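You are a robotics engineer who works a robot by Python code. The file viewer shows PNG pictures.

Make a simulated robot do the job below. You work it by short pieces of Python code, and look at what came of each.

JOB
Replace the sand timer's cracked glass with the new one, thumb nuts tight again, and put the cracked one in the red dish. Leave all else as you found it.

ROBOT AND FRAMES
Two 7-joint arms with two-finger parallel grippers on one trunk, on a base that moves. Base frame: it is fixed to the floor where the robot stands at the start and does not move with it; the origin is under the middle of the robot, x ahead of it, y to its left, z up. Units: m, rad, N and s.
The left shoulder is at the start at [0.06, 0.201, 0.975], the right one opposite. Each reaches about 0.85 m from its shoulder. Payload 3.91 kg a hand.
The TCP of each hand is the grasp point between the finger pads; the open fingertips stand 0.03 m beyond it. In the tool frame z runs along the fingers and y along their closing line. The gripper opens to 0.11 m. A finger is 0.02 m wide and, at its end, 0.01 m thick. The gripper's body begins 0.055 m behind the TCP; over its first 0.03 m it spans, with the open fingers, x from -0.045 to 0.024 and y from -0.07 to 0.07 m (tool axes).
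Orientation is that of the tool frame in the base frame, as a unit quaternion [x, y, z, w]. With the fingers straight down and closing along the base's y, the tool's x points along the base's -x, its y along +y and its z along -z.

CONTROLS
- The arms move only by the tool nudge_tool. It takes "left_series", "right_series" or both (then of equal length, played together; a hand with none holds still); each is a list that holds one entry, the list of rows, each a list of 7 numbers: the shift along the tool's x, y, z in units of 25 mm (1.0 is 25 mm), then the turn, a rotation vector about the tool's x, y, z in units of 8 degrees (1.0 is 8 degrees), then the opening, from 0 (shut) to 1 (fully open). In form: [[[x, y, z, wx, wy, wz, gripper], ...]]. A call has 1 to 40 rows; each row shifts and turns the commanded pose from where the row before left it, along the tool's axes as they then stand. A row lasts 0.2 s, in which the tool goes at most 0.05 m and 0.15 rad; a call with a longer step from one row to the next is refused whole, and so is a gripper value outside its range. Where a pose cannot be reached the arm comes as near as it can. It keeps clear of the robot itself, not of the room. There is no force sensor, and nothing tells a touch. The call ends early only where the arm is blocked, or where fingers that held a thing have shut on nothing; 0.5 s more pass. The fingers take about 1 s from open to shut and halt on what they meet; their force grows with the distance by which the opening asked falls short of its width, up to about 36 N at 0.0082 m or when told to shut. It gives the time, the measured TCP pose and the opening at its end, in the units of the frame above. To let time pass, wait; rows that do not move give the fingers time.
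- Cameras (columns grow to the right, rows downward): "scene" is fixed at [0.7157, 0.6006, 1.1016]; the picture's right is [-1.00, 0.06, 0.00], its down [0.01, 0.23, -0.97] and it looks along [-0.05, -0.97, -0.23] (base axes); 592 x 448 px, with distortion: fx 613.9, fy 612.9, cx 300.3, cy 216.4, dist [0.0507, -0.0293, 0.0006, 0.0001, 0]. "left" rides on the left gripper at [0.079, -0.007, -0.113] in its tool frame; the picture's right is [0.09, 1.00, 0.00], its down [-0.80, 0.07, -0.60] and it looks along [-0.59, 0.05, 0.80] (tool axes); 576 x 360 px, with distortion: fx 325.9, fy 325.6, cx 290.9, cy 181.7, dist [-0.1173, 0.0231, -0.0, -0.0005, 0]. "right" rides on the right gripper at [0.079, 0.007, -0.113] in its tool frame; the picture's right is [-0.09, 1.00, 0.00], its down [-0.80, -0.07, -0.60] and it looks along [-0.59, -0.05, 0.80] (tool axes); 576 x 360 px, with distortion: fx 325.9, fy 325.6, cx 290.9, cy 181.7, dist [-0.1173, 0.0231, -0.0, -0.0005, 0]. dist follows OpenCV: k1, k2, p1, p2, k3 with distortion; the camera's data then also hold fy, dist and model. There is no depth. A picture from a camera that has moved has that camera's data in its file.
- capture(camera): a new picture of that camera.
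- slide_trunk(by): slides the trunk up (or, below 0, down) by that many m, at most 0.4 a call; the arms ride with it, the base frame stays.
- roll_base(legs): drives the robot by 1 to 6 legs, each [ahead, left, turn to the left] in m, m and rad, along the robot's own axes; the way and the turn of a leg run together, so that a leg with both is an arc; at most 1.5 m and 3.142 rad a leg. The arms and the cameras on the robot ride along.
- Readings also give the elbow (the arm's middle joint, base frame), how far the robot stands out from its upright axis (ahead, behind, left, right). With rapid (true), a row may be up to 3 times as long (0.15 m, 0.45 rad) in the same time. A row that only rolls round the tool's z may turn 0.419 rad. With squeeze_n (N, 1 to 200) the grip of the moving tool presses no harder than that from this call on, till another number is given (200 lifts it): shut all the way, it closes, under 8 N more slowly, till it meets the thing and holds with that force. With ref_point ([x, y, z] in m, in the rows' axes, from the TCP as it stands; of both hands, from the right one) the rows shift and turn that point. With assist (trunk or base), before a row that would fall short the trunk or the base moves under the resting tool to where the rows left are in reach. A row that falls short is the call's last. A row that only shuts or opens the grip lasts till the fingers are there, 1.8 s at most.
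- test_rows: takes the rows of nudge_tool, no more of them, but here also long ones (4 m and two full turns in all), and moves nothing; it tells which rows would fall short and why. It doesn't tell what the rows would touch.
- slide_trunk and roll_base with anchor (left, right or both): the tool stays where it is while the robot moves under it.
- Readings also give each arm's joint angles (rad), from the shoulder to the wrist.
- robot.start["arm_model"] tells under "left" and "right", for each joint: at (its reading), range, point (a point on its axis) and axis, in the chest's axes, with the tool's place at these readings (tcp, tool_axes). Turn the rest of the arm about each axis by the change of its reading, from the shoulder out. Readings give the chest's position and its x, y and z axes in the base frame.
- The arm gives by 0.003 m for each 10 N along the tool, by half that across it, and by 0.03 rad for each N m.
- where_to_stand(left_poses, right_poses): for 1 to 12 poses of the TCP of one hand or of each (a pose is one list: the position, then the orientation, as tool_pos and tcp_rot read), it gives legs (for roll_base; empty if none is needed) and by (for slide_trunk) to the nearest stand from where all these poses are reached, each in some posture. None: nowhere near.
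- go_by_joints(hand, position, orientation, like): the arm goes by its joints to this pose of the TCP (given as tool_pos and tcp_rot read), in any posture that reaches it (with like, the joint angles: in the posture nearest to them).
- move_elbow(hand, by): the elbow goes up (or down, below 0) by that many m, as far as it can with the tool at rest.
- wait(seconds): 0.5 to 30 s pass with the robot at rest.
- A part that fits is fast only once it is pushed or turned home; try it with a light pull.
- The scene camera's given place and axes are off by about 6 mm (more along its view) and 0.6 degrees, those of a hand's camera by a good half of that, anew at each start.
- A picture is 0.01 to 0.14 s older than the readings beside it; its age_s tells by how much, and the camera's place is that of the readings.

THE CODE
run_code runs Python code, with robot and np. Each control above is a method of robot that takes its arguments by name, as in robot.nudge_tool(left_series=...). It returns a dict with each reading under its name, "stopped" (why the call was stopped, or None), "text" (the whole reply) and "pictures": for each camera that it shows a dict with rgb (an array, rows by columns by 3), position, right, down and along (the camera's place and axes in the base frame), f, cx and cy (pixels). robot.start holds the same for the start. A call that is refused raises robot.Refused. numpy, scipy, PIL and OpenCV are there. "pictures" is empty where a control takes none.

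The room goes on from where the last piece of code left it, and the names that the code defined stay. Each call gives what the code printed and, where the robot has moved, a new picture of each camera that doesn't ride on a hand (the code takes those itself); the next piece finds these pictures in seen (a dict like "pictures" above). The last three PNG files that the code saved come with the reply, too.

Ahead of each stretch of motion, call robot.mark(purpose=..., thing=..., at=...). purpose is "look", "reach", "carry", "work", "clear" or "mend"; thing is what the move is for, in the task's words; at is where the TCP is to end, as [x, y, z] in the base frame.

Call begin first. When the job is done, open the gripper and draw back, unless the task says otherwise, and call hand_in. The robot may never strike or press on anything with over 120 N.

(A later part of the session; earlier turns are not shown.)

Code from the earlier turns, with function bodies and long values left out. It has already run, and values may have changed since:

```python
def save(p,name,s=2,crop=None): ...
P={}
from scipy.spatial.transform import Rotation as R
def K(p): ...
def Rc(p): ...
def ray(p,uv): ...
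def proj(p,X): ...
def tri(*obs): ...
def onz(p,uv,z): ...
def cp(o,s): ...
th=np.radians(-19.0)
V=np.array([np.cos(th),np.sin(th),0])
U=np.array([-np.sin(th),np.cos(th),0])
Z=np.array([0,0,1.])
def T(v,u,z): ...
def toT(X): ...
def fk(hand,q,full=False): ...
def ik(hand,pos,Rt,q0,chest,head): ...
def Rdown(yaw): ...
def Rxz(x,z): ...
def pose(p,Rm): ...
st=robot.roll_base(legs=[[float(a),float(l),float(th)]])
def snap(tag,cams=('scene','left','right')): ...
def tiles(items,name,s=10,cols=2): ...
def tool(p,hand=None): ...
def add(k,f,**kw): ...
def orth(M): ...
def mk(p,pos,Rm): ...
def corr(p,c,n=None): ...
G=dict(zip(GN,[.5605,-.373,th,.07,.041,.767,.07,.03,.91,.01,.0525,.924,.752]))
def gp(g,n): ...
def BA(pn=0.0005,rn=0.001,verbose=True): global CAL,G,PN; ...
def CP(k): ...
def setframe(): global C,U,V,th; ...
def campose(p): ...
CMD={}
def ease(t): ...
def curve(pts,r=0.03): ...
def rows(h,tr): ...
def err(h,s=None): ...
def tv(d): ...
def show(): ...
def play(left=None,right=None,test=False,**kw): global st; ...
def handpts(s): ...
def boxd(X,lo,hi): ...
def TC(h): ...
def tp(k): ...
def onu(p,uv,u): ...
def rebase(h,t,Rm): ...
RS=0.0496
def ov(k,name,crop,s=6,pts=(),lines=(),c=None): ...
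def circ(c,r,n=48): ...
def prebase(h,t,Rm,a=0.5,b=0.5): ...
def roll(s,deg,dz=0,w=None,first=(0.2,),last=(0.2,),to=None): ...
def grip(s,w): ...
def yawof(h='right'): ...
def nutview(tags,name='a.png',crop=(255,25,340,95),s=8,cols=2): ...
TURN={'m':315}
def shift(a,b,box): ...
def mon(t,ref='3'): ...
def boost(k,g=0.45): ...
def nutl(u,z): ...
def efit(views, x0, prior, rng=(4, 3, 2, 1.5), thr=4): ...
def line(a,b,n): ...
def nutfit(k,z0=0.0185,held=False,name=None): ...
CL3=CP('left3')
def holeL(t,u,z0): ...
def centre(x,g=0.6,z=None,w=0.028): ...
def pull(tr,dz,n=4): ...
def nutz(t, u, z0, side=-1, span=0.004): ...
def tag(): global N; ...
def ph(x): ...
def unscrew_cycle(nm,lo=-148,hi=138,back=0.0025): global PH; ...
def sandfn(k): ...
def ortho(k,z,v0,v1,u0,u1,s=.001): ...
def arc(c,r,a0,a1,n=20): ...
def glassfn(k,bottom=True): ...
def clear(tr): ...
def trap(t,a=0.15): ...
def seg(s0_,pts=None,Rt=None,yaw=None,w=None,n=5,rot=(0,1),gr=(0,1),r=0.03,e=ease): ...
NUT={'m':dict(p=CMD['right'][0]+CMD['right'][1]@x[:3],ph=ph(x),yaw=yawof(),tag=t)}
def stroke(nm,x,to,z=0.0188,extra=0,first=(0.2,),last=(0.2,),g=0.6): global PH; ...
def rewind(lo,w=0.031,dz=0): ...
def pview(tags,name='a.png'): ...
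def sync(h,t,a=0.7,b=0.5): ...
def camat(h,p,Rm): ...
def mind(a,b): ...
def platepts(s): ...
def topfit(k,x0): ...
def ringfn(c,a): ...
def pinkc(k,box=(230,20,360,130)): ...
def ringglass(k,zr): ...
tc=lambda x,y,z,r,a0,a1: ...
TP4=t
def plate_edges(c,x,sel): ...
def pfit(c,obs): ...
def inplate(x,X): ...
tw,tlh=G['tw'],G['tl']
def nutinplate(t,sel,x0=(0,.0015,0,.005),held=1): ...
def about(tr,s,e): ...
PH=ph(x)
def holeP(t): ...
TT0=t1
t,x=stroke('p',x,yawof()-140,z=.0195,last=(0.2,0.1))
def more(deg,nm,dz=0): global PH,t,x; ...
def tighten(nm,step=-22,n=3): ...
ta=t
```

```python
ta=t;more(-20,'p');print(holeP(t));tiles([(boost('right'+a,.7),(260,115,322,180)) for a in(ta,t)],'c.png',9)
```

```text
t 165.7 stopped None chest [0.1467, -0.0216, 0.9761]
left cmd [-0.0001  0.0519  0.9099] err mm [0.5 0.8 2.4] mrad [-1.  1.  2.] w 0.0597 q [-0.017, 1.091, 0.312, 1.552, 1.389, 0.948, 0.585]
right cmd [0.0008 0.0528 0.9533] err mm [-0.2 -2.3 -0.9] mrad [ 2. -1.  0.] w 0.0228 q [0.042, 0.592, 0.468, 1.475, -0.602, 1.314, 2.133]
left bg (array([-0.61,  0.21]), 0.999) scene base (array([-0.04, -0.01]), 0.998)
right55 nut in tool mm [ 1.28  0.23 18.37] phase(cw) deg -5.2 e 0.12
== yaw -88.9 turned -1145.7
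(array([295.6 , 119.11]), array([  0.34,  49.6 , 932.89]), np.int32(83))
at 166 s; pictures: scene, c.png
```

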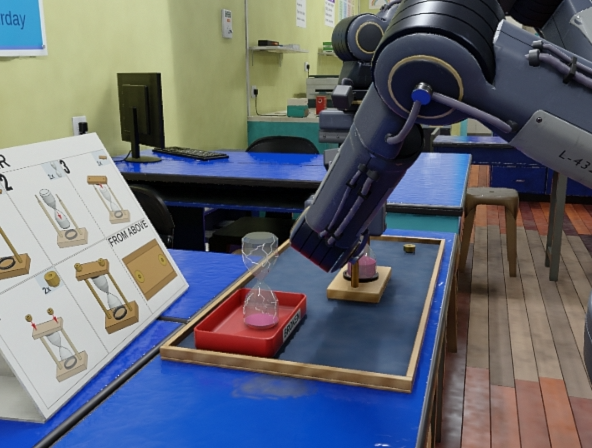

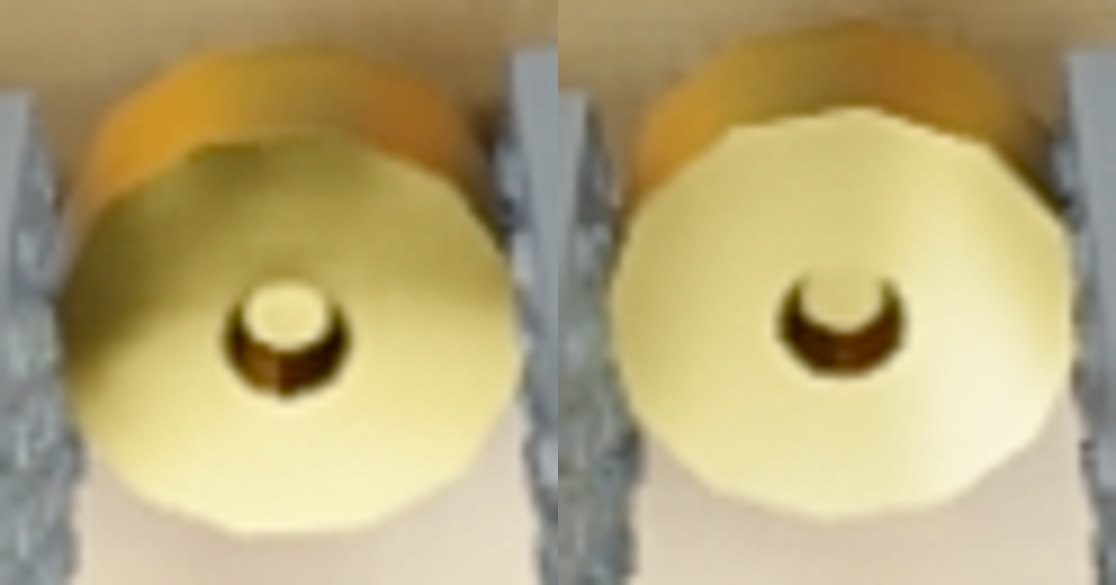

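```python
ta=t;more(-12,'p');print(holeP(t));tiles([(boost('right'+a,.7),(260,115,322,180)) for a in(ta,t)],'c.png',9);nutview([ta,t],'a.png',(255,95,340,170),8)
```

```text
t 166.5 stopped None chest [0.1471, -0.0199, 0.974]
left cmd [-0.0001  0.0519  0.9099] err mm [0.5 0.8 2.4] mrad [-3.  3.  2.] w 0.0597 q [-0.019, 1.089, 0.312, 1.553, 1.391, 0.948, 0.585]
right cmd [0.0008 0.0528 0.9533] err mm [-0.4 -2.2 -0.6] mrad [ 2. -2. -6.] w 0.0217 q [0.028, 0.586, 0.447, 1.473, -0.59, 1.312, 2.34]
left bg (array([-0.57,  0.19]), 0.999) scene base (array([-0.05, -0.02]), 0.998)
right56 nut in tool mm [ 0.97  0.21 18.81] phase(cw) deg 12.6 e 0.1
== yaw -100.9 turned -1145.5
(array([295.6 , 119.11]), array([  0.34,  49.6 , 932.89]), np.int32(83))
at 166 s; pictures: scene, c.png, a.png
```

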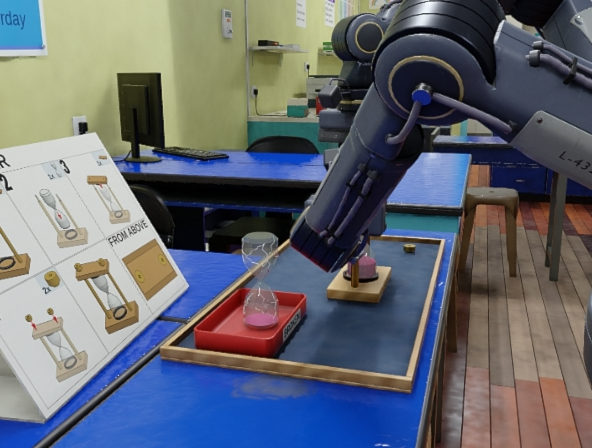

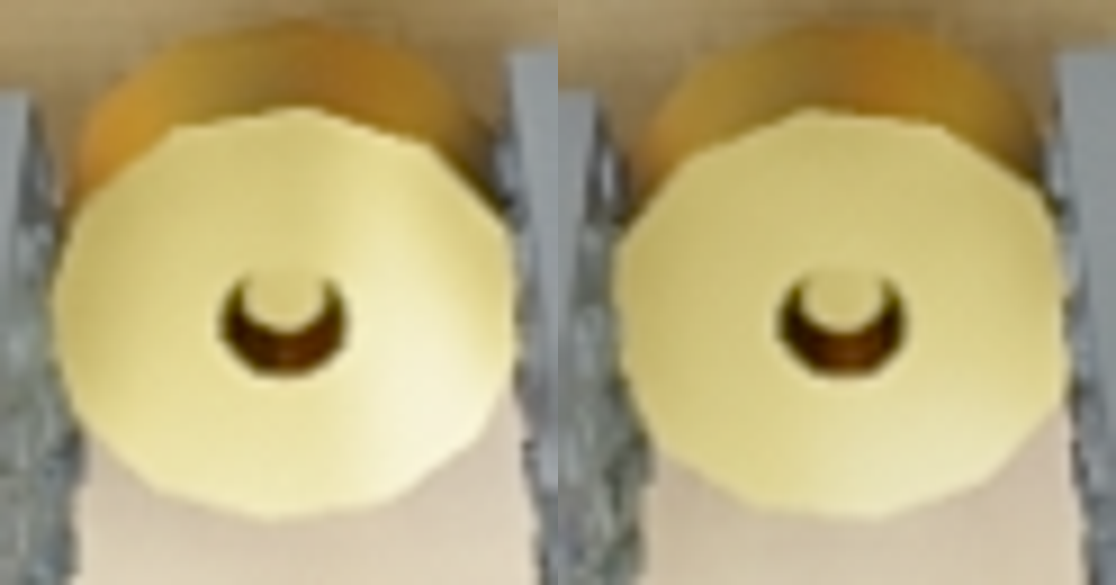

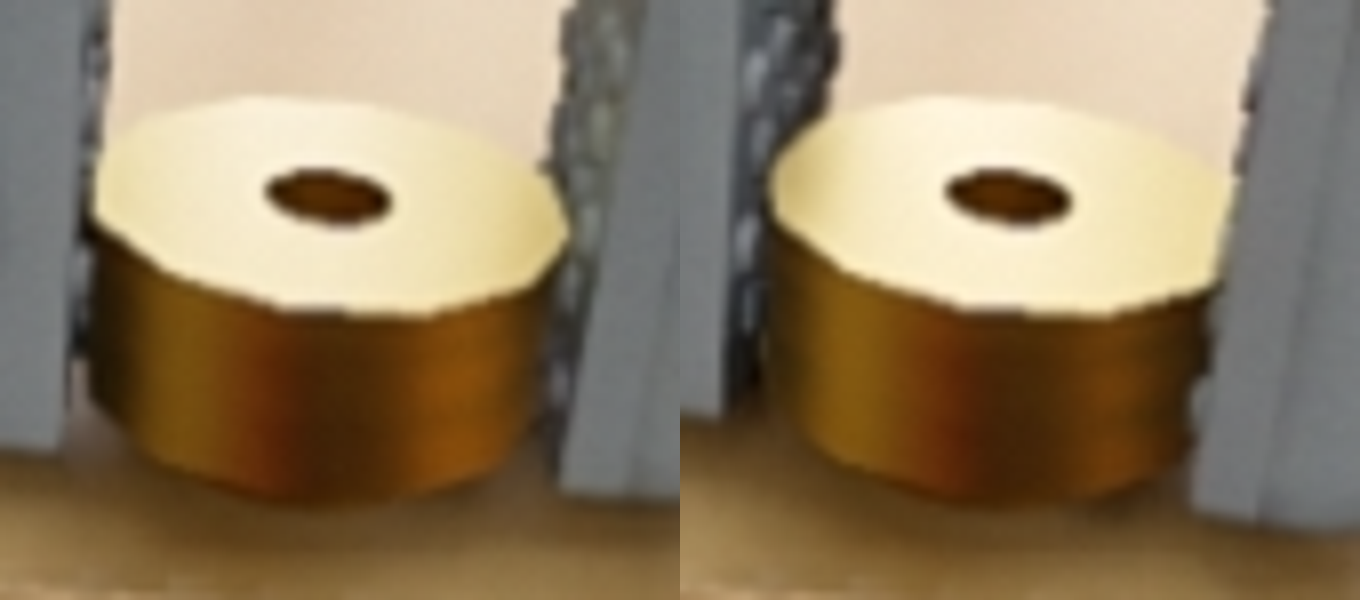

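```python
robot.mark(purpose='clear',thing='tightened thumb nut',at=list(map(float,CMD['right'][0])))
play(right=grip(CMD['right'],0.031));t=tag();snap(t);TPT=t;nutfit('right'+t);sync('right',t,0.8)
s=CMD['right'];q=toT(NUT['m']['p'])
tr=seg(s,[s[0]+Z*.04,T(q[0],q[1],0.985),T(q[0],q[1],q[2]+.0196)],yaw=np.radians(7.8-yawof()),Rt=Rdown(th+np.radians(7.8)),w=0.035,n=20,r=0.07,rot=(.08,.92),gr=(.2,.25))
print(clear(tr));print([toT(a[0]).round(3) for a in tr[:8]]);assert min(min(c) for c in clear(tr)[2:])>.012
robot.mark(purpose='reach',thing='other thumb nut (on the tray)',at=list(map(float,tr[-1][0])))
play(right=tr);t=tag();snap(t);x=nutfit('right'+t);save(P['right'+t],'right.png',2);nutview(['12',t],'a.png',(250,45,345,175),7)
```

```text
t 167.4 stopped None chest [0.1472, -0.0199, 0.9741]
left cmd [-0.0001  0.0519  0.9099] err mm [0.4 0.8 2.4] mrad [-2.  0.  3.] w 0.0597 q [-0.017, 1.089, 0.312, 1.555, 1.391, 0.946, 0.583]
right cmd [0.0008 0.0528 0.9533] err mm [ 0.3 -1.9  1.1] mrad [ 3. -0.  1.] w 0.0306 q [0.026, 0.586, 0.447, 1.468, -0.588, 1.318, 2.334]
right57 nut in tool mm [ 0.07 -0.57 20.41] phase(cw) deg 11.6 e 0.07
[(0.008, 0.21), (0.018, 0.217), (0.033, 0.222), (0.04, 0.209), (0.043, 0.191), (0.042, 0.171), (0.041, 0.15), (0.04, 0.129), (0.052, 0.112), (0.078, 0.101), (0.107, 0.095), (0.128, 0.086), (0.115, 0.081), (0.105, 0.076), (0.105, 0.062), (0.1, 0.062), (0.095, 0.062), (0.094, 0.061), (0.093, 0.061), (0.093, 0.061)]
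[array([0.001, 0.051, 0.957]), array([0.001, 0.051, 0.967]), array([0.001, 0.047, 0.982]), array([-0.003,  0.028,  0.989]), array([-0.008,  0.003,  0.992]), array([-0.014, -0.025,  0.991]), array([-0.02 , -0.057,  0.99 ]), array([-0.027, -0.091,  0.989])]
t 171.8 stopped None chest [0.1467, -0.0203, 0.9742]
left cmd [-0.0001  0.0519  0.9099] err mm [0.4 0.8 2.4] mrad [-2.  0.  5.] w 0.0597 q [-0.017, 1.089, 0.312, 1.553, 1.391, 0.948, 0.585]
right cmd [-0.0558 -0.2349  0.7901] err mm [-3.  -0.5 -1.4] mrad [-5. -3. -0.] w 0.0345 q [0.873, 0.637, 0.552, 1.642, -0.819, 0.946, -0.072]
right58 nut in tool mm [-3.21 -1.29 18.59] phase(cw) deg -0.4 e 0.1
at 172 s; pictures: scene, right.png, a.png
```

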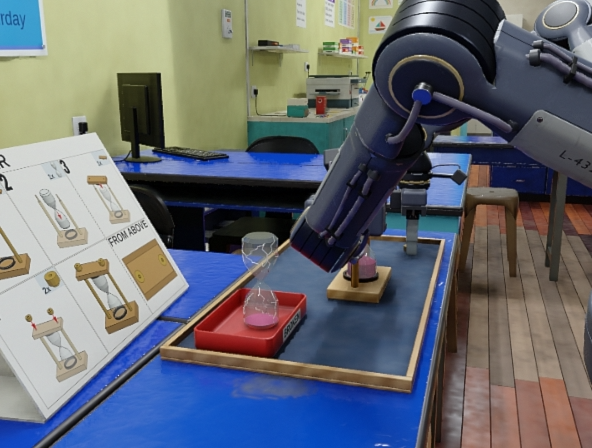

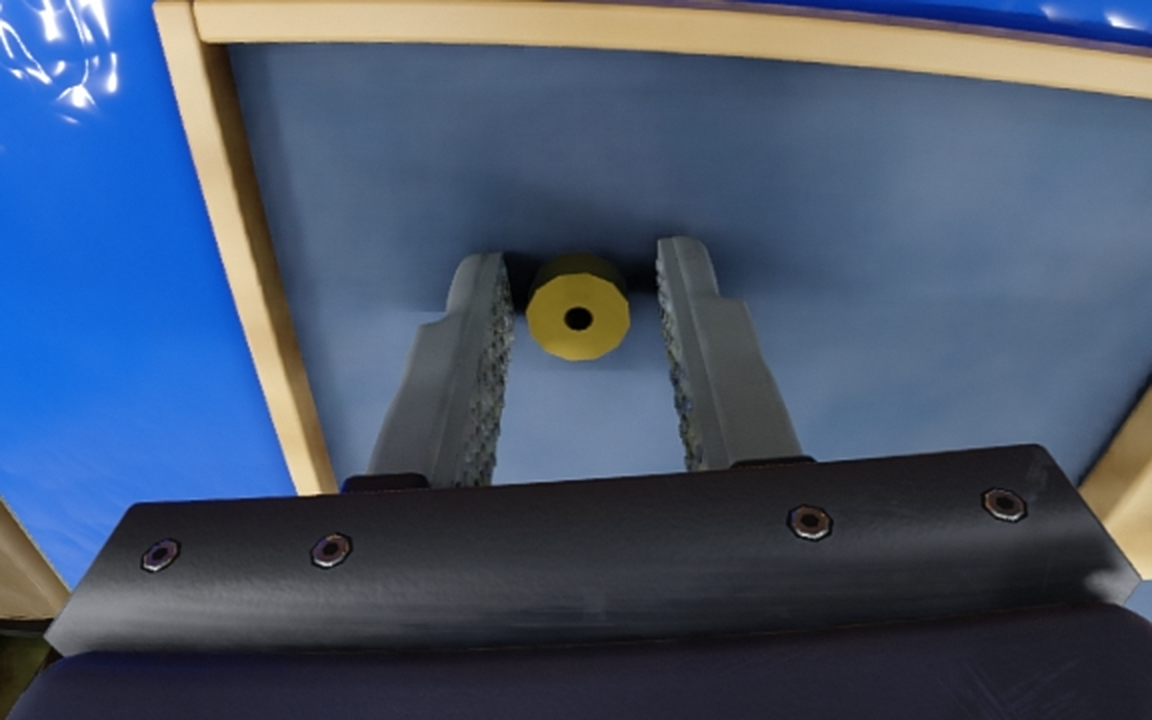

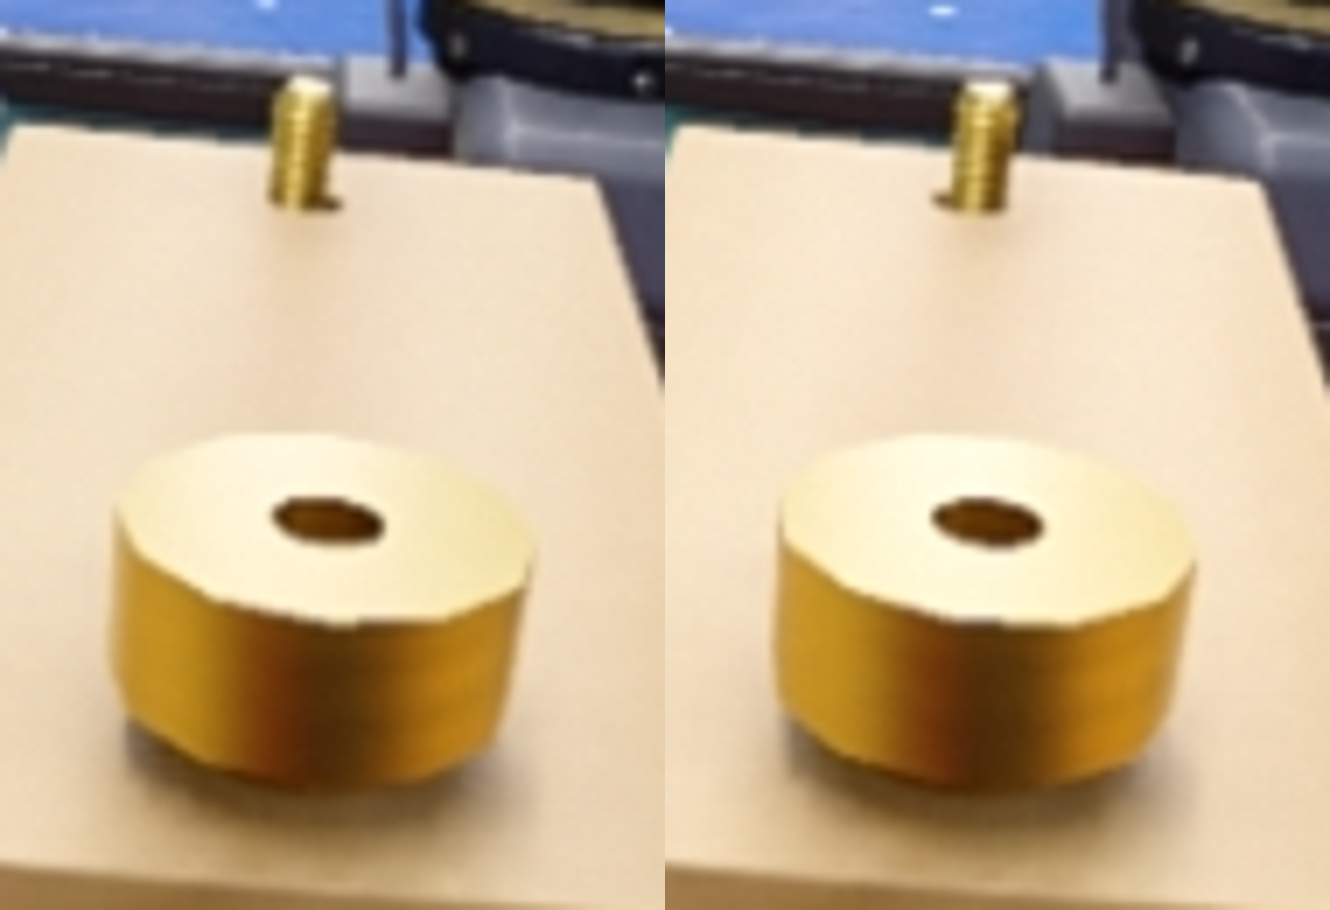

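```python
sync('right',t,0.9)
tr=centre(x,g=1,z=0.0188,w=0.029);tr+=[[tr[-1][0],tr[-1][1],0.026]];tr+=grip(tr[-1],0.013)
play(right=tr);assert .02<st['right_grip_width']<.025
t=tag();snap(t);x=nutfit('right'+t,held=1);sync('right',t,0.5)
s=CMD['right'];tr=seg(s,[s[0]+Z*.205,T(0.0005,-RS+.0018,0.995),T(0.0005,-RS+.0018,0.9675)],yaw=np.radians(125-yawof()),Rt=Rdown(th+np.radians(125)),n=20,r=0.05,rot=(.1,.95))
print(clear(tr));assert min(min(c) for c in clear(tr))>.012
robot.mark(purpose='carry',thing='other thumb nut (onto the far stud)',at=list(map(float,T(0,-RS,0.955))))
play(right=tr);t=tag();snap(t);x=nutfit('right'+t,held=1)
ov('right'+t,'a.png',(180,20,420,225),6,[gp(G,n) for n in('tnm','tfm','tnp','tfp')]);ov('left'+t,'b.png',(255,5,340,85),12,[T(-.0007,-RS,z) for z in(.930,.935,.949)],c=CL3)
```

```text
t 172.8 stopped None chest [0.1468, -0.0203, 0.9742]
left cmd [-0.0001  0.0519  0.9099] err mm [0.4 0.8 2.4] mrad [-2.  0.  5.] w 0.0597 q [-0.017, 1.089, 0.312, 1.553, 1.391, 0.948, 0.583]
right cmd [-0.0544 -0.236   0.7889] err mm [-0.7 -1.5  0.2] mrad [ 0.  1. -2.] w 0.0215 q [0.867, 0.648, 0.552, 1.621, -0.815, 0.958, -0.08]
right59 nut in tool mm [-0.01  0.22 18.73] phase(cw) deg -8.8 e 0.09
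[(0.095, 0.061), (0.095, 0.061), (0.095, 0.06), (0.092, 0.06), (0.09, 0.064), (0.091, 0.076), (0.101, 0.09), (0.12, 0.089), (0.144, 0.096), (0.146, 0.102), (0.124, 0.102), (0.099, 0.101), (0.078, 0.103), (0.058, 0.111), (0.047, 0.123), (0.044, 0.137), (0.04, 0.146), (0.03, 0.144), (0.021, 0.14), (0.019, 0.139)]
t 177.1 stopped None chest [0.1474, -0.0212, 0.975]
left cmd [-0.0001  0.0519  0.9099] err mm [0.4 0.8 2.4] mrad [-2.  2.  3.] w 0.0597 q [-0.017, 1.089, 0.312, 1.555, 1.393, 0.948, 0.583]
right cmd [ 0.0005 -0.0478  0.9675] err mm [ 0.6 -0.5  1.1] mrad [ 6. -2. -4.] w 0.0215 q [0.562, 0.646, 1.016, 1.456, -0.86, 1.511, -1.648]
right60 nut in tool mm [-0.15  0.19 19.  ] phase(cw) deg -8.5 e 0.12
at 177 s; pictures: scene, a.png, b.png
```

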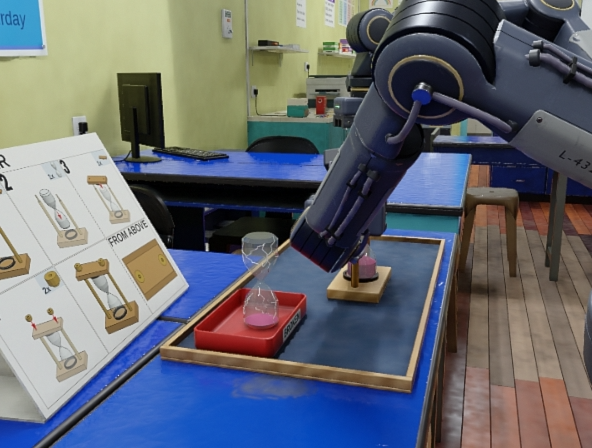

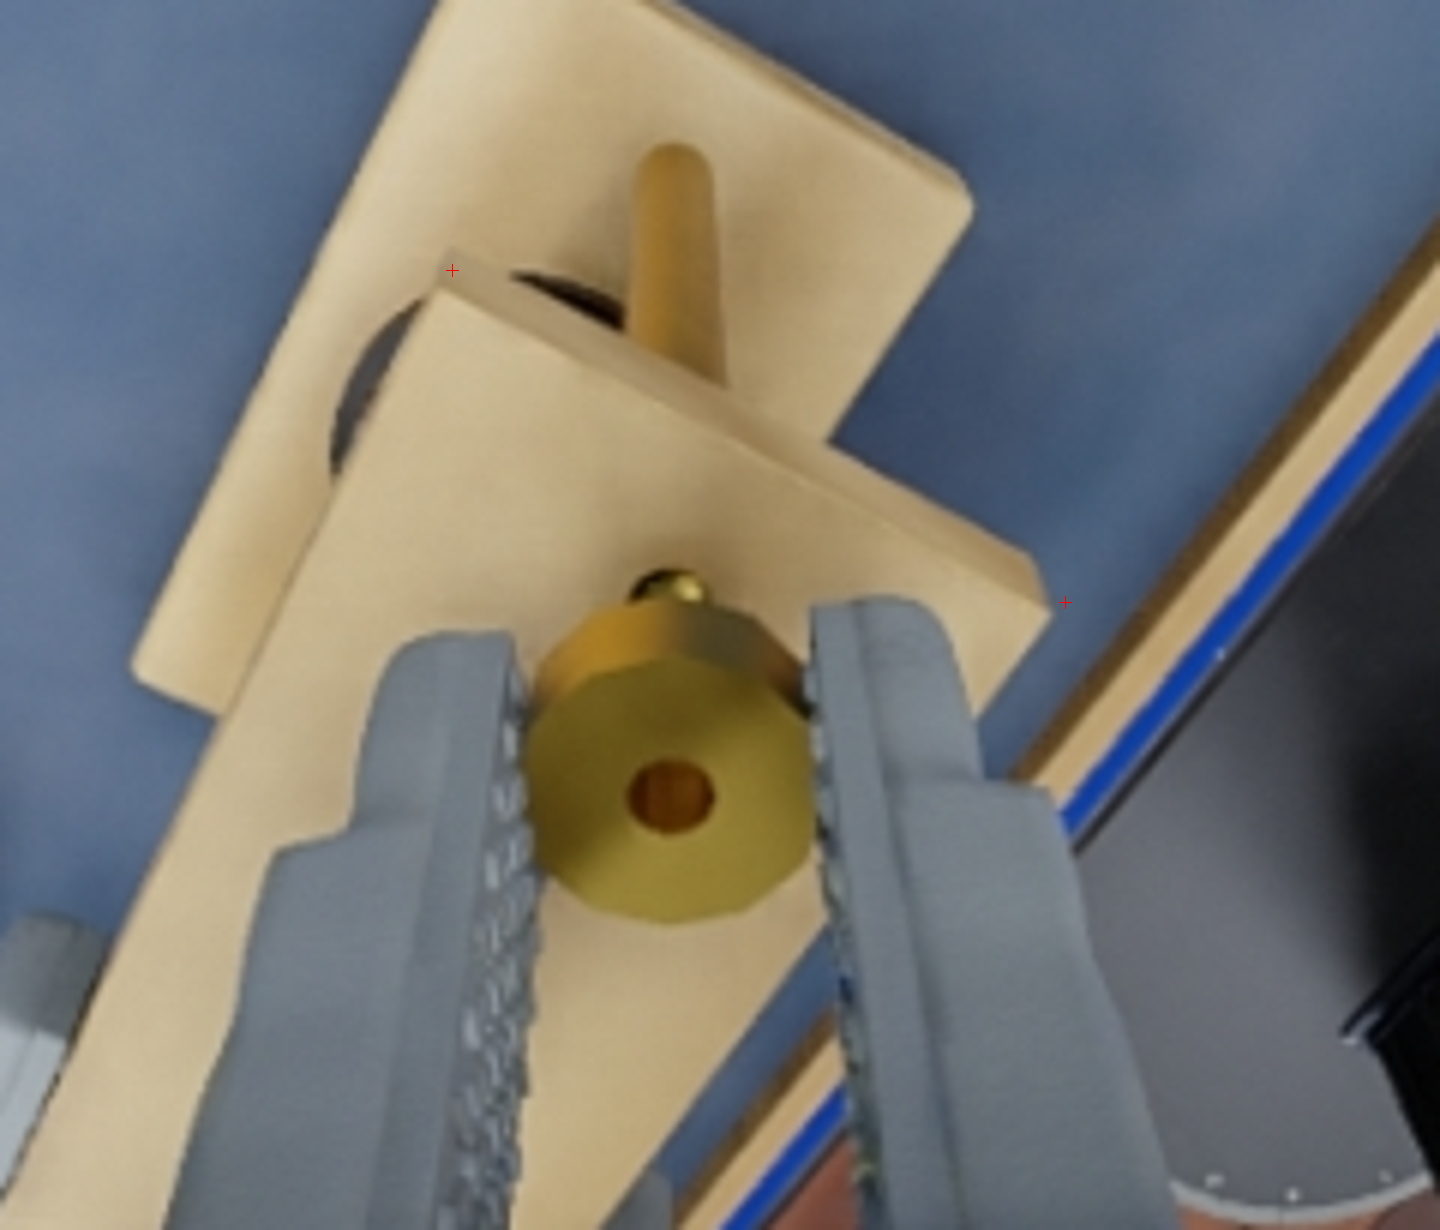

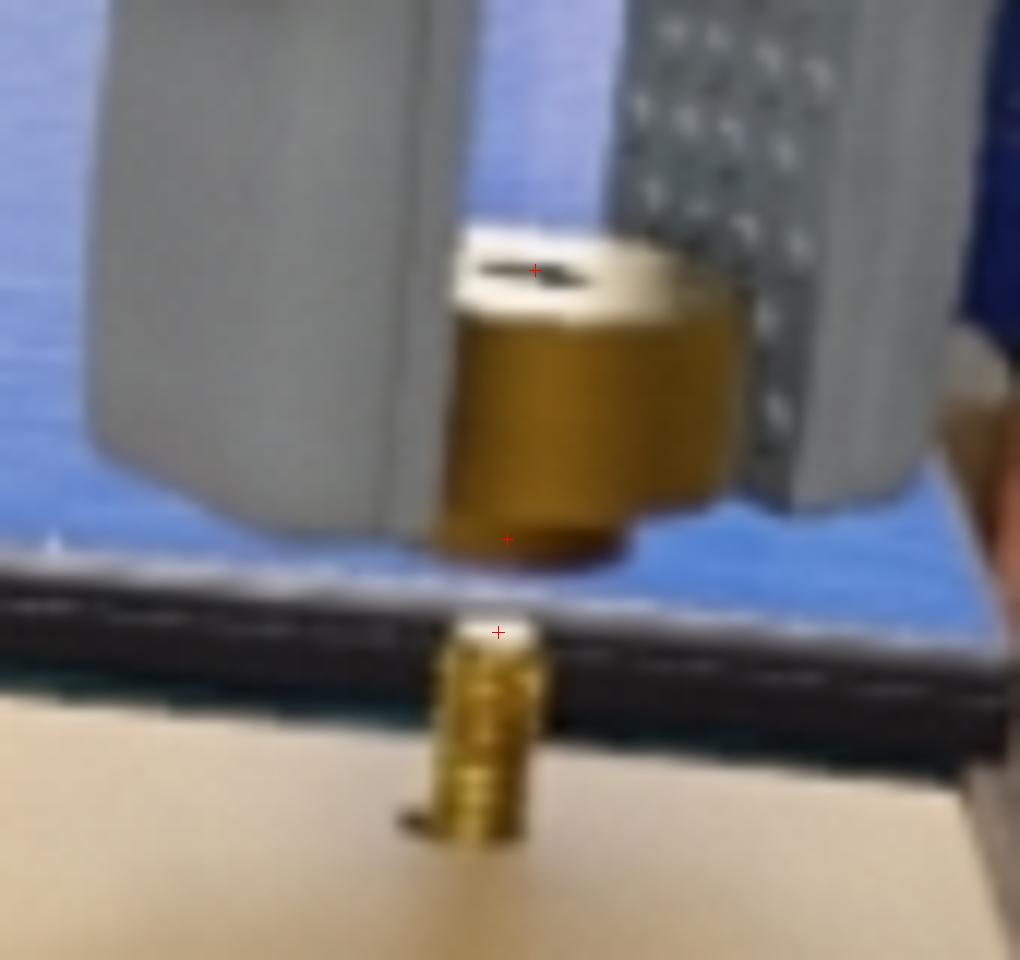

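```python
k='right'+t;c=CP(k);f=cp((180,20),6);TA=t
x0=pfit(c,dict(tfm=f(438,288),tnm=f(1053,617)));tt,Rm=tp(k);NI=inplate(x0,tt+Rm@x[:3]);print(x0,NI)
selm=[((tw,-.03),(tw,.015)),((-tw,-.064),(-tw,-.055)),((-tw,-.022),(-tw,.012)),((tw-.002,-tlh),(-tw+.002,-tlh))]
xp,e=efit([(P[k]['rgb'],lambda x:plate_edges(c,x,selm)[0])],x0,[.001,.001,.001,.005],rng=(1.5,1));NI=inplate(xp,tt+Rm@x[:3]);print(xp,NI,e)
W=plate_edges(c,xp,[])[1];nb=tt+Rm@x[:3];nb[2]=W(0,0,.919)[2]
ov(k,'a.png',(275,105,312,130),28,[],[circ(W(0,-RS,.919),.0037),circ(nb,.0029),circ(nb+Z*.004,.0029)])
```

```text
[0.0003 0.0016 0.0005 0.001 ] [-0.0006 -0.0491  0.9487]
[0.0007 0.0011 0.0013 0.0041] [-0.0012 -0.0486  0.9478] 0.10852090947097484
at 177 s; pictures: a.png
```

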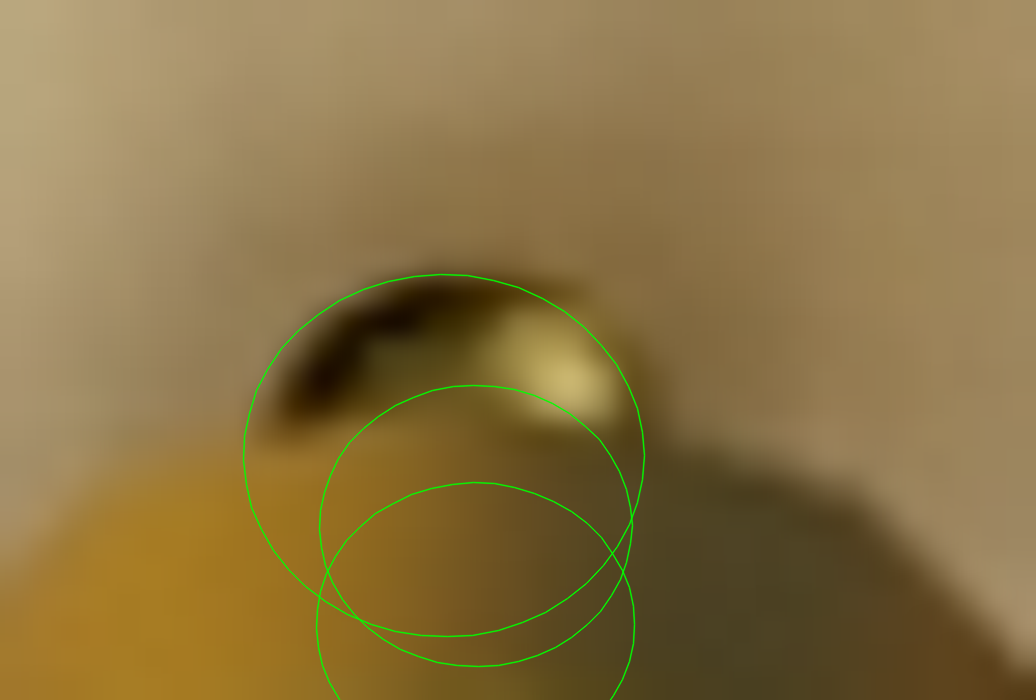

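```python
s=CMD['right'];d=-.0006*U
tr=[[s[0]+d-Z*b,s[1],s[2]] for b in(.0015,.003,.004)]
play(right=tr);t=tag();snap(t);NI,x=nutinplate(t,selm,x0=xp)
ov('right'+t,'a.png',(230,50,370,170),8,[]);ov('left'+t,'b.png',(255,5,340,85),12,[T(-.0007,-RS,z) for z in(.930,.945)],c=CL3)
```

```text
t 178.0 stopped None chest [0.1475, -0.0212, 0.975]
left cmd [-0.0001  0.0519  0.9099] err mm [0.4 0.8 2.4] mrad [-3.  1.  4.] w 0.0597 q [-0.017, 1.089, 0.312, 1.555, 1.393, 0.946, 0.583]
right cmd [ 0.0005 -0.0484  0.9635] err mm [-0.1  1.3  2. ] mrad [ 3. -3. -6.] w 0.0215 q [0.56, 0.649, 1.014, 1.461, -0.862, 1.506, -1.644]
right61 nut in tool mm [-0.12  0.18 18.93] phase(cw) deg -8.0 e 0.09
plate [ 0.0018 -0.0013  0.0024  0.0045] nut [-0.001  -0.0449  0.9448] 0.08
at 178 s; pictures: scene, a.png, b.png
```

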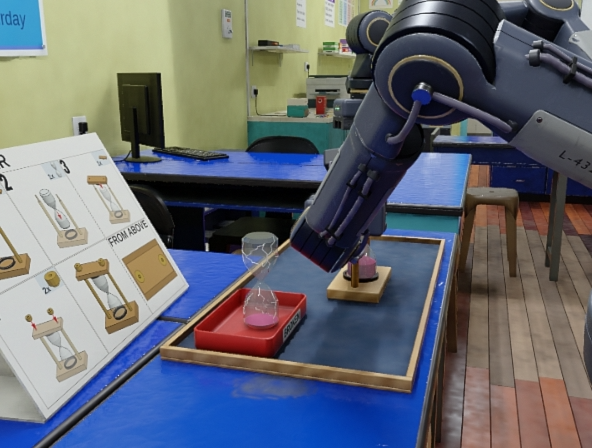

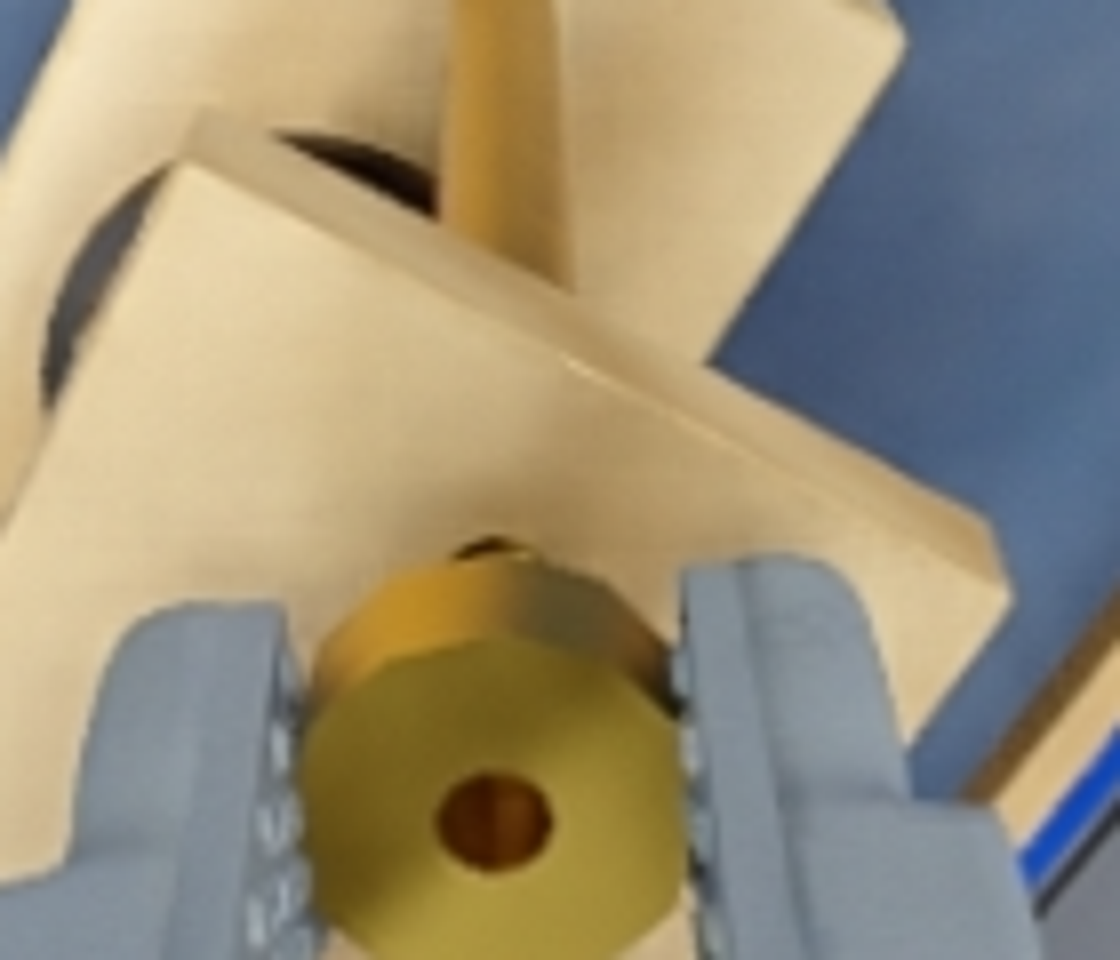

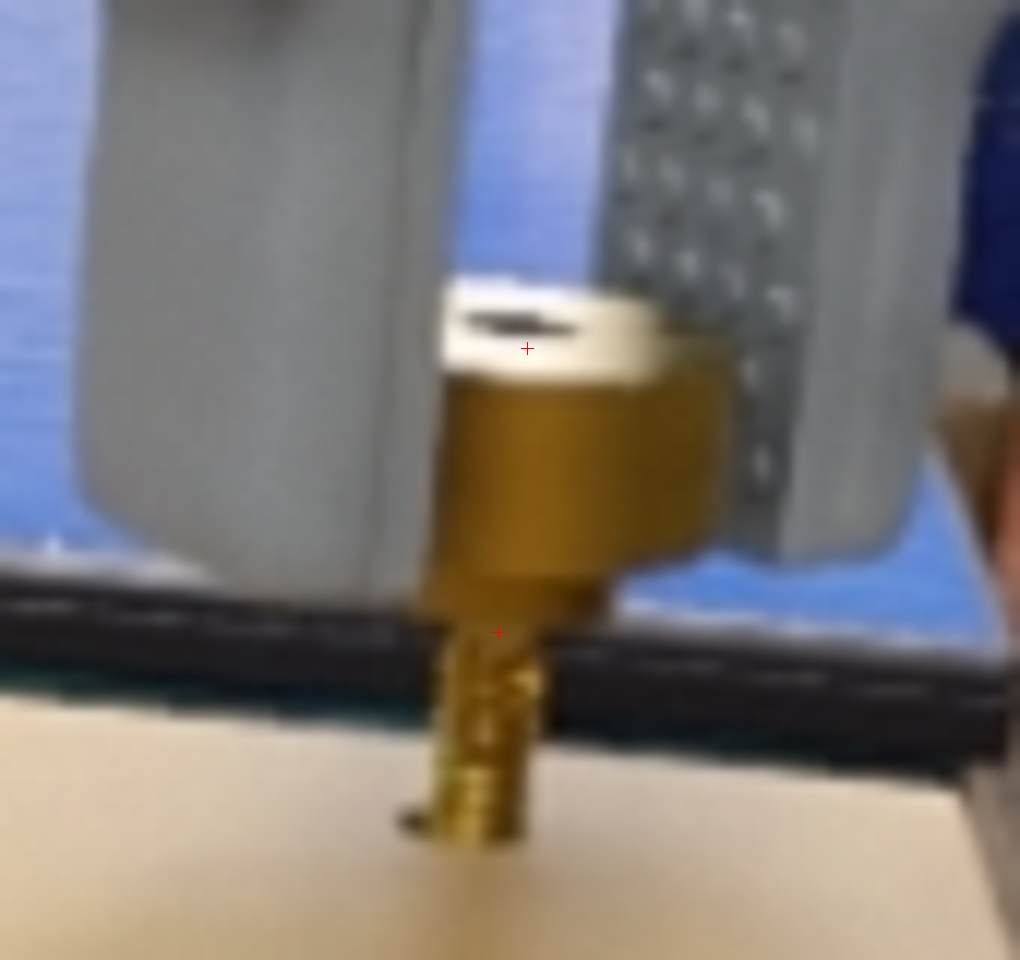

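```python
k='right'+t;c=CP(k);f=cp((230,50),8)
x0=pfit(c,dict(tfm=f(184,159),tnm=f(1014,601)));tt,Rm=tp(k);NI=inplate(x0,tt+Rm@x[:3]);print(x0,NI,toT(onu(CL3,cp((255,5),12)(520,324),NI[1])))
```

```text
[0.0013 0.0029 0.0008 0.0009] [-0.0003 -0.0491  0.9464] [-0.0002 -0.0491  0.9463]
at 178 s; pictures: none, as the robot has not moved
```

```python
s=CMD['right'];d=-.00045*V-.0005*U
tr=[[s[0]+d-Z*b,s[1],s[2]] for b in(.0007,.002,.0035,.0053)]
robot.mark(purpose='work',thing='other thumb nut (fit onto the far stud)',at=list(map(float,T(0,-RS,0.955))))
play(right=tr);t=tag();snap(t);x=nutfit('right'+t,held=1)
ov('left'+t,'b.png',(255,5,340,85),12,[T(-.0007,-RS,z) for z in(.9441,.941)],c=CL3)
```

```text
t 179.2 stopped None chest [0.1474, -0.0212, 0.9749]
left cmd [-0.0001  0.0519  0.9099] err mm [0.4 0.8 2.4] mrad [-3.  1.  4.] w 0.0597 q [-0.017, 1.089, 0.312, 1.555, 1.393, 0.946, 0.583]
right cmd [ 0.     -0.0489  0.9582] err mm [0.3 1.3 1.2] mrad [ 3. -3. -6.] w 0.0215 q [0.576, 0.665, 1.031, 1.471, -0.883, 1.503, -1.634]
right62 nut in tool mm [-0.22  0.16 19.09] phase(cw) deg -8.1 e 0.1
at 179 s; pictures: scene, b.png
```

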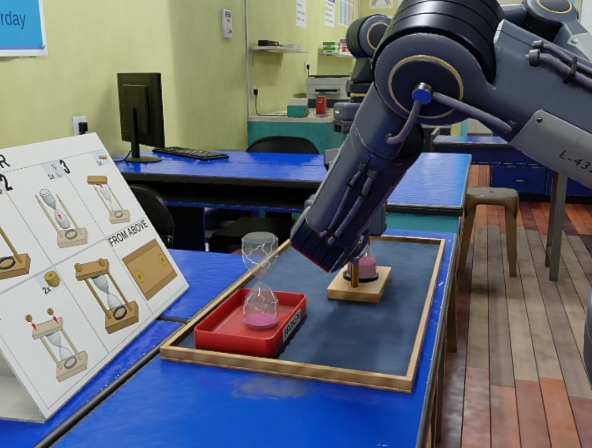

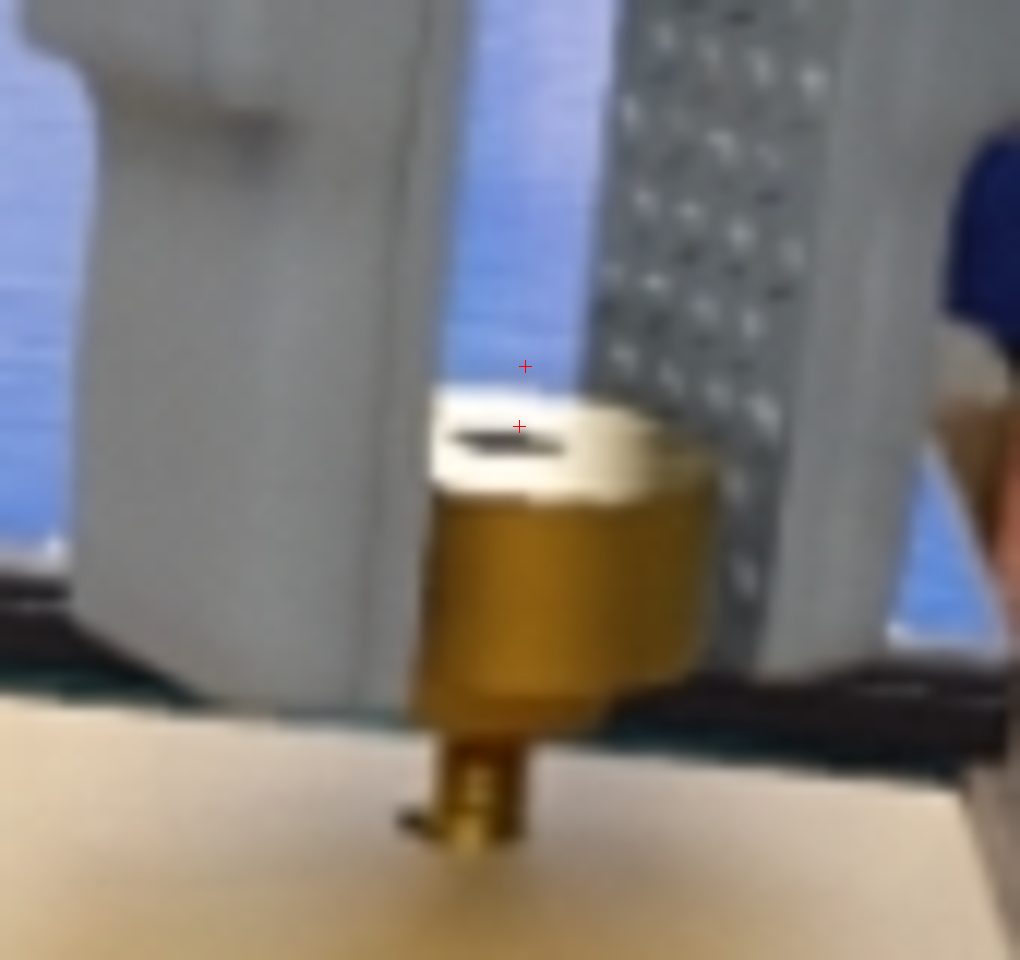

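```python
s=CMD['right'];tr=[[s[0]+(-Z*.0054-V*.0003)*i/5,R.from_rotvec(Z*np.radians(8.4*i)).as_matrix()@s[1],s[2]] for i in range(1,6)]
d=-122-(yawof()+42);tr+=roll(tr[-1],d,dz=-.0007)
robot.mark(purpose='work',thing='thumb nut on the far stud (screw tight)',at=list(map(float,T(0,-RS,0.952))))
p0=ph(x);play(right=tr);t=tag();snap(t);mon(t,TP4);x=nutfit('right'+t,held=1);PH=ph(x);TURN['m']=d-((PH-p0+15)%30-15);print(TURN)
ov('left'+t,'b.png',(255,5,340,85),12,[T(-.0007,-RS,z) for z in(.9361,.9331)],c=CL3)
```

```text
t 183.5 stopped None chest [0.1473, -0.0208, 0.9752]
left cmd [-0.0001  0.0519  0.9099] err mm [0.5 0.7 2.4] mrad [-3.  1.  4.] w 0.0597 q [-0.017, 1.091, 0.312, 1.553, 1.393, 0.946, 0.581]
right cmd [-0.0003 -0.0489  0.9521] err mm [-0.2  1.3  1.1] mrad [ 3. -0. -3.] w 0.0215 q [0.098, 0.478, 0.232, 1.478, -0.475, 1.272, 2.405]
left bg (array([0.14, 0.29]), 0.999) scene base (array([-0.26,  0.04]), 0.998)
right63 nut in tool mm [-0.7   0.19 18.55] phase(cw) deg -5.6 e 0.1
{'m': np.float64(-291.5252199969096), 'p': np.float64(-1145.4864763962187)}
at 183 s; pictures: scene, b.png
```

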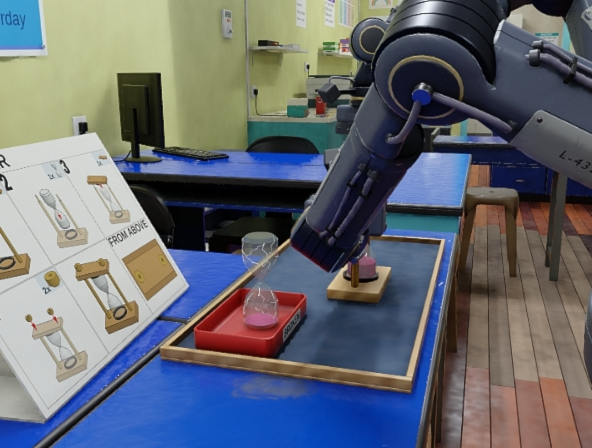

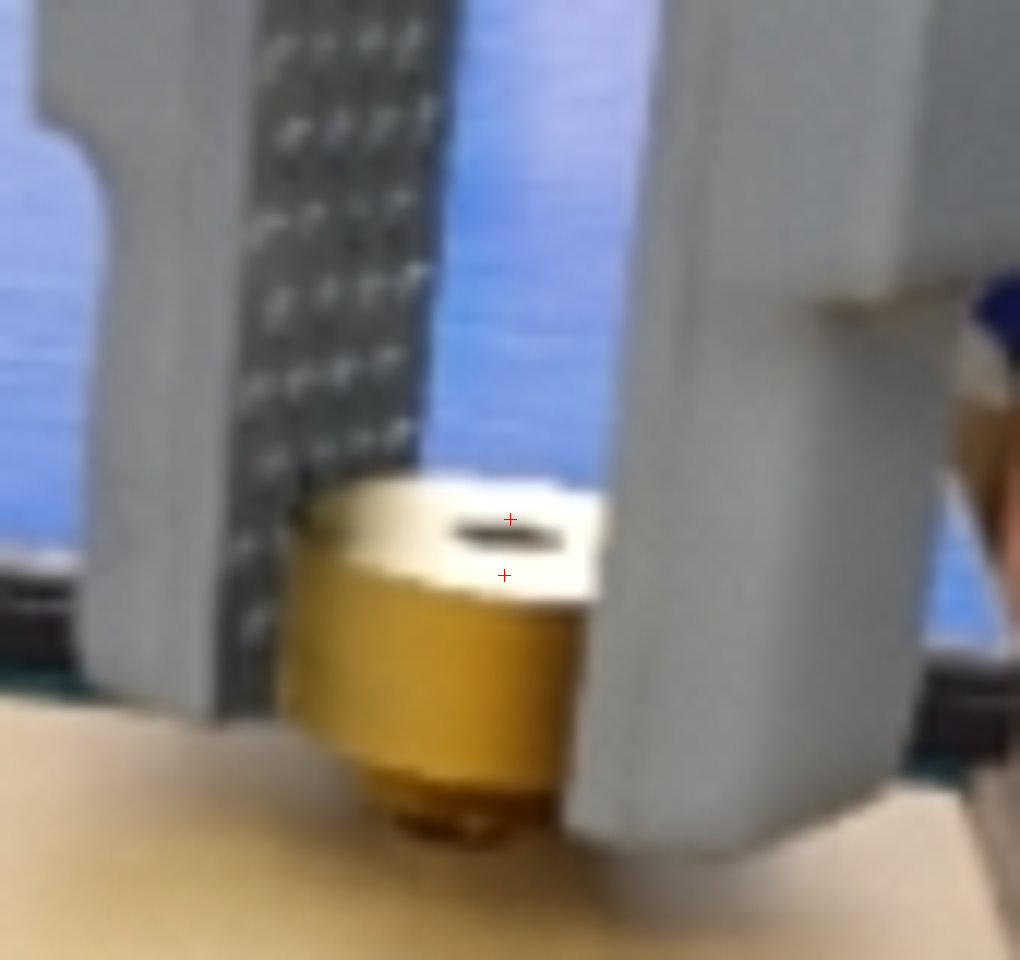

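```python
ts=[t]
for i in range(2):
    t1,x=rewind(140);t,x=stroke('m',x,-124,z=.0188);ts.append(t)
nutview(ts+['3'])
```

```text
t 187.4 stopped None chest [0.1474, -0.0213, 0.9748]
left cmd [-0.0001  0.0519  0.9099] err mm [0.5 0.7 2.4] mrad [-1.  1.  2.] w 0.0597 q [-0.017, 1.089, 0.312, 1.555, 1.393, 0.946, 0.581]
right cmd [-0.0003 -0.0489  0.9521] err mm [0.8 0.5 0.6] mrad [ 6. -2. -0.] w 0.0313 q [0.618, 0.716, 1.114, 1.48, -0.944, 1.531, -2.103]
right64 nut in tool mm [-0.67  0.36 16.91] phase(cw) deg -0.8 e 0.1
t 191.2 stopped None chest [0.1475, -0.021, 0.9752]
left cmd [-0.0001  0.0519  0.9099] err mm [0.4 0.7 2.4] mrad [-0. -0.  4.] w 0.0597 q [-0.017, 1.087, 0.312, 1.555, 1.393, 0.946, 0.583]
right cmd [-0.0007 -0.0489  0.9524] err mm [1.  0.1 1.8] mrad [-1.  4. -9.] w 0.0217 q [0.099, 0.476, 0.237, 1.478, -0.48, 1.274, 2.445]
left bg (array([ 2.36, -0.38]), 0.998) scene base (array([-0.13,  0.47]), 0.994)
right65 nut in tool mm [ 0.17  0.19 18.7 ] phase(cw) deg -7.5 e 0.09
== turned -562.4
t 194.8 stopped None chest [0.1479, -0.0218, 0.9749]
left cmd [-0.0001  0.0519  0.9099] err mm [0.3 0.7 2.4] mrad [-2.  2.  5.] w 0.0597 q [-0.017, 1.089, 0.312, 1.555, 1.393, 0.946, 0.581]
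right cmd [-0.0007 -0.0489  0.9524] err mm [ 1.5 -0.1  0.2] mrad [-2.  0.  1.] w 0.0313 q [0.616, 0.717, 1.112, 1.484, -0.949, 1.532, -2.1]
right66 nut in tool mm [-0.32 -0.38 16.98] phase(cw) deg 0.1 e 0.09
t 198.7 stopped None chest [0.1479, -0.0219, 0.9748]
left cmd [-0.0001  0.0519  0.9099] err mm [0.3 0.7 2.4] mrad [-2.  0.  3.] w 0.0597 q [-0.017, 1.089, 0.312, 1.555, 1.391, 0.948, 0.581]
right cmd [-0.0008 -0.0486  0.9527] err mm [ 0.4 -0.   0.9] mrad [-4. -1. -9.] w 0.0214 q [0.087, 0.475, 0.218, 1.485, -0.475, 1.265, 2.443]
left bg (array([ 2.09, -0.21]), 0.998) scene base (array([-0.13,  0.46]), 0.994)
right67 nut in tool mm [ 0.54  0.22 18.24] phase(cw) deg -8.3 e 0.1
== turned -831.5
at 199 s; pictures: scene, a.png
```

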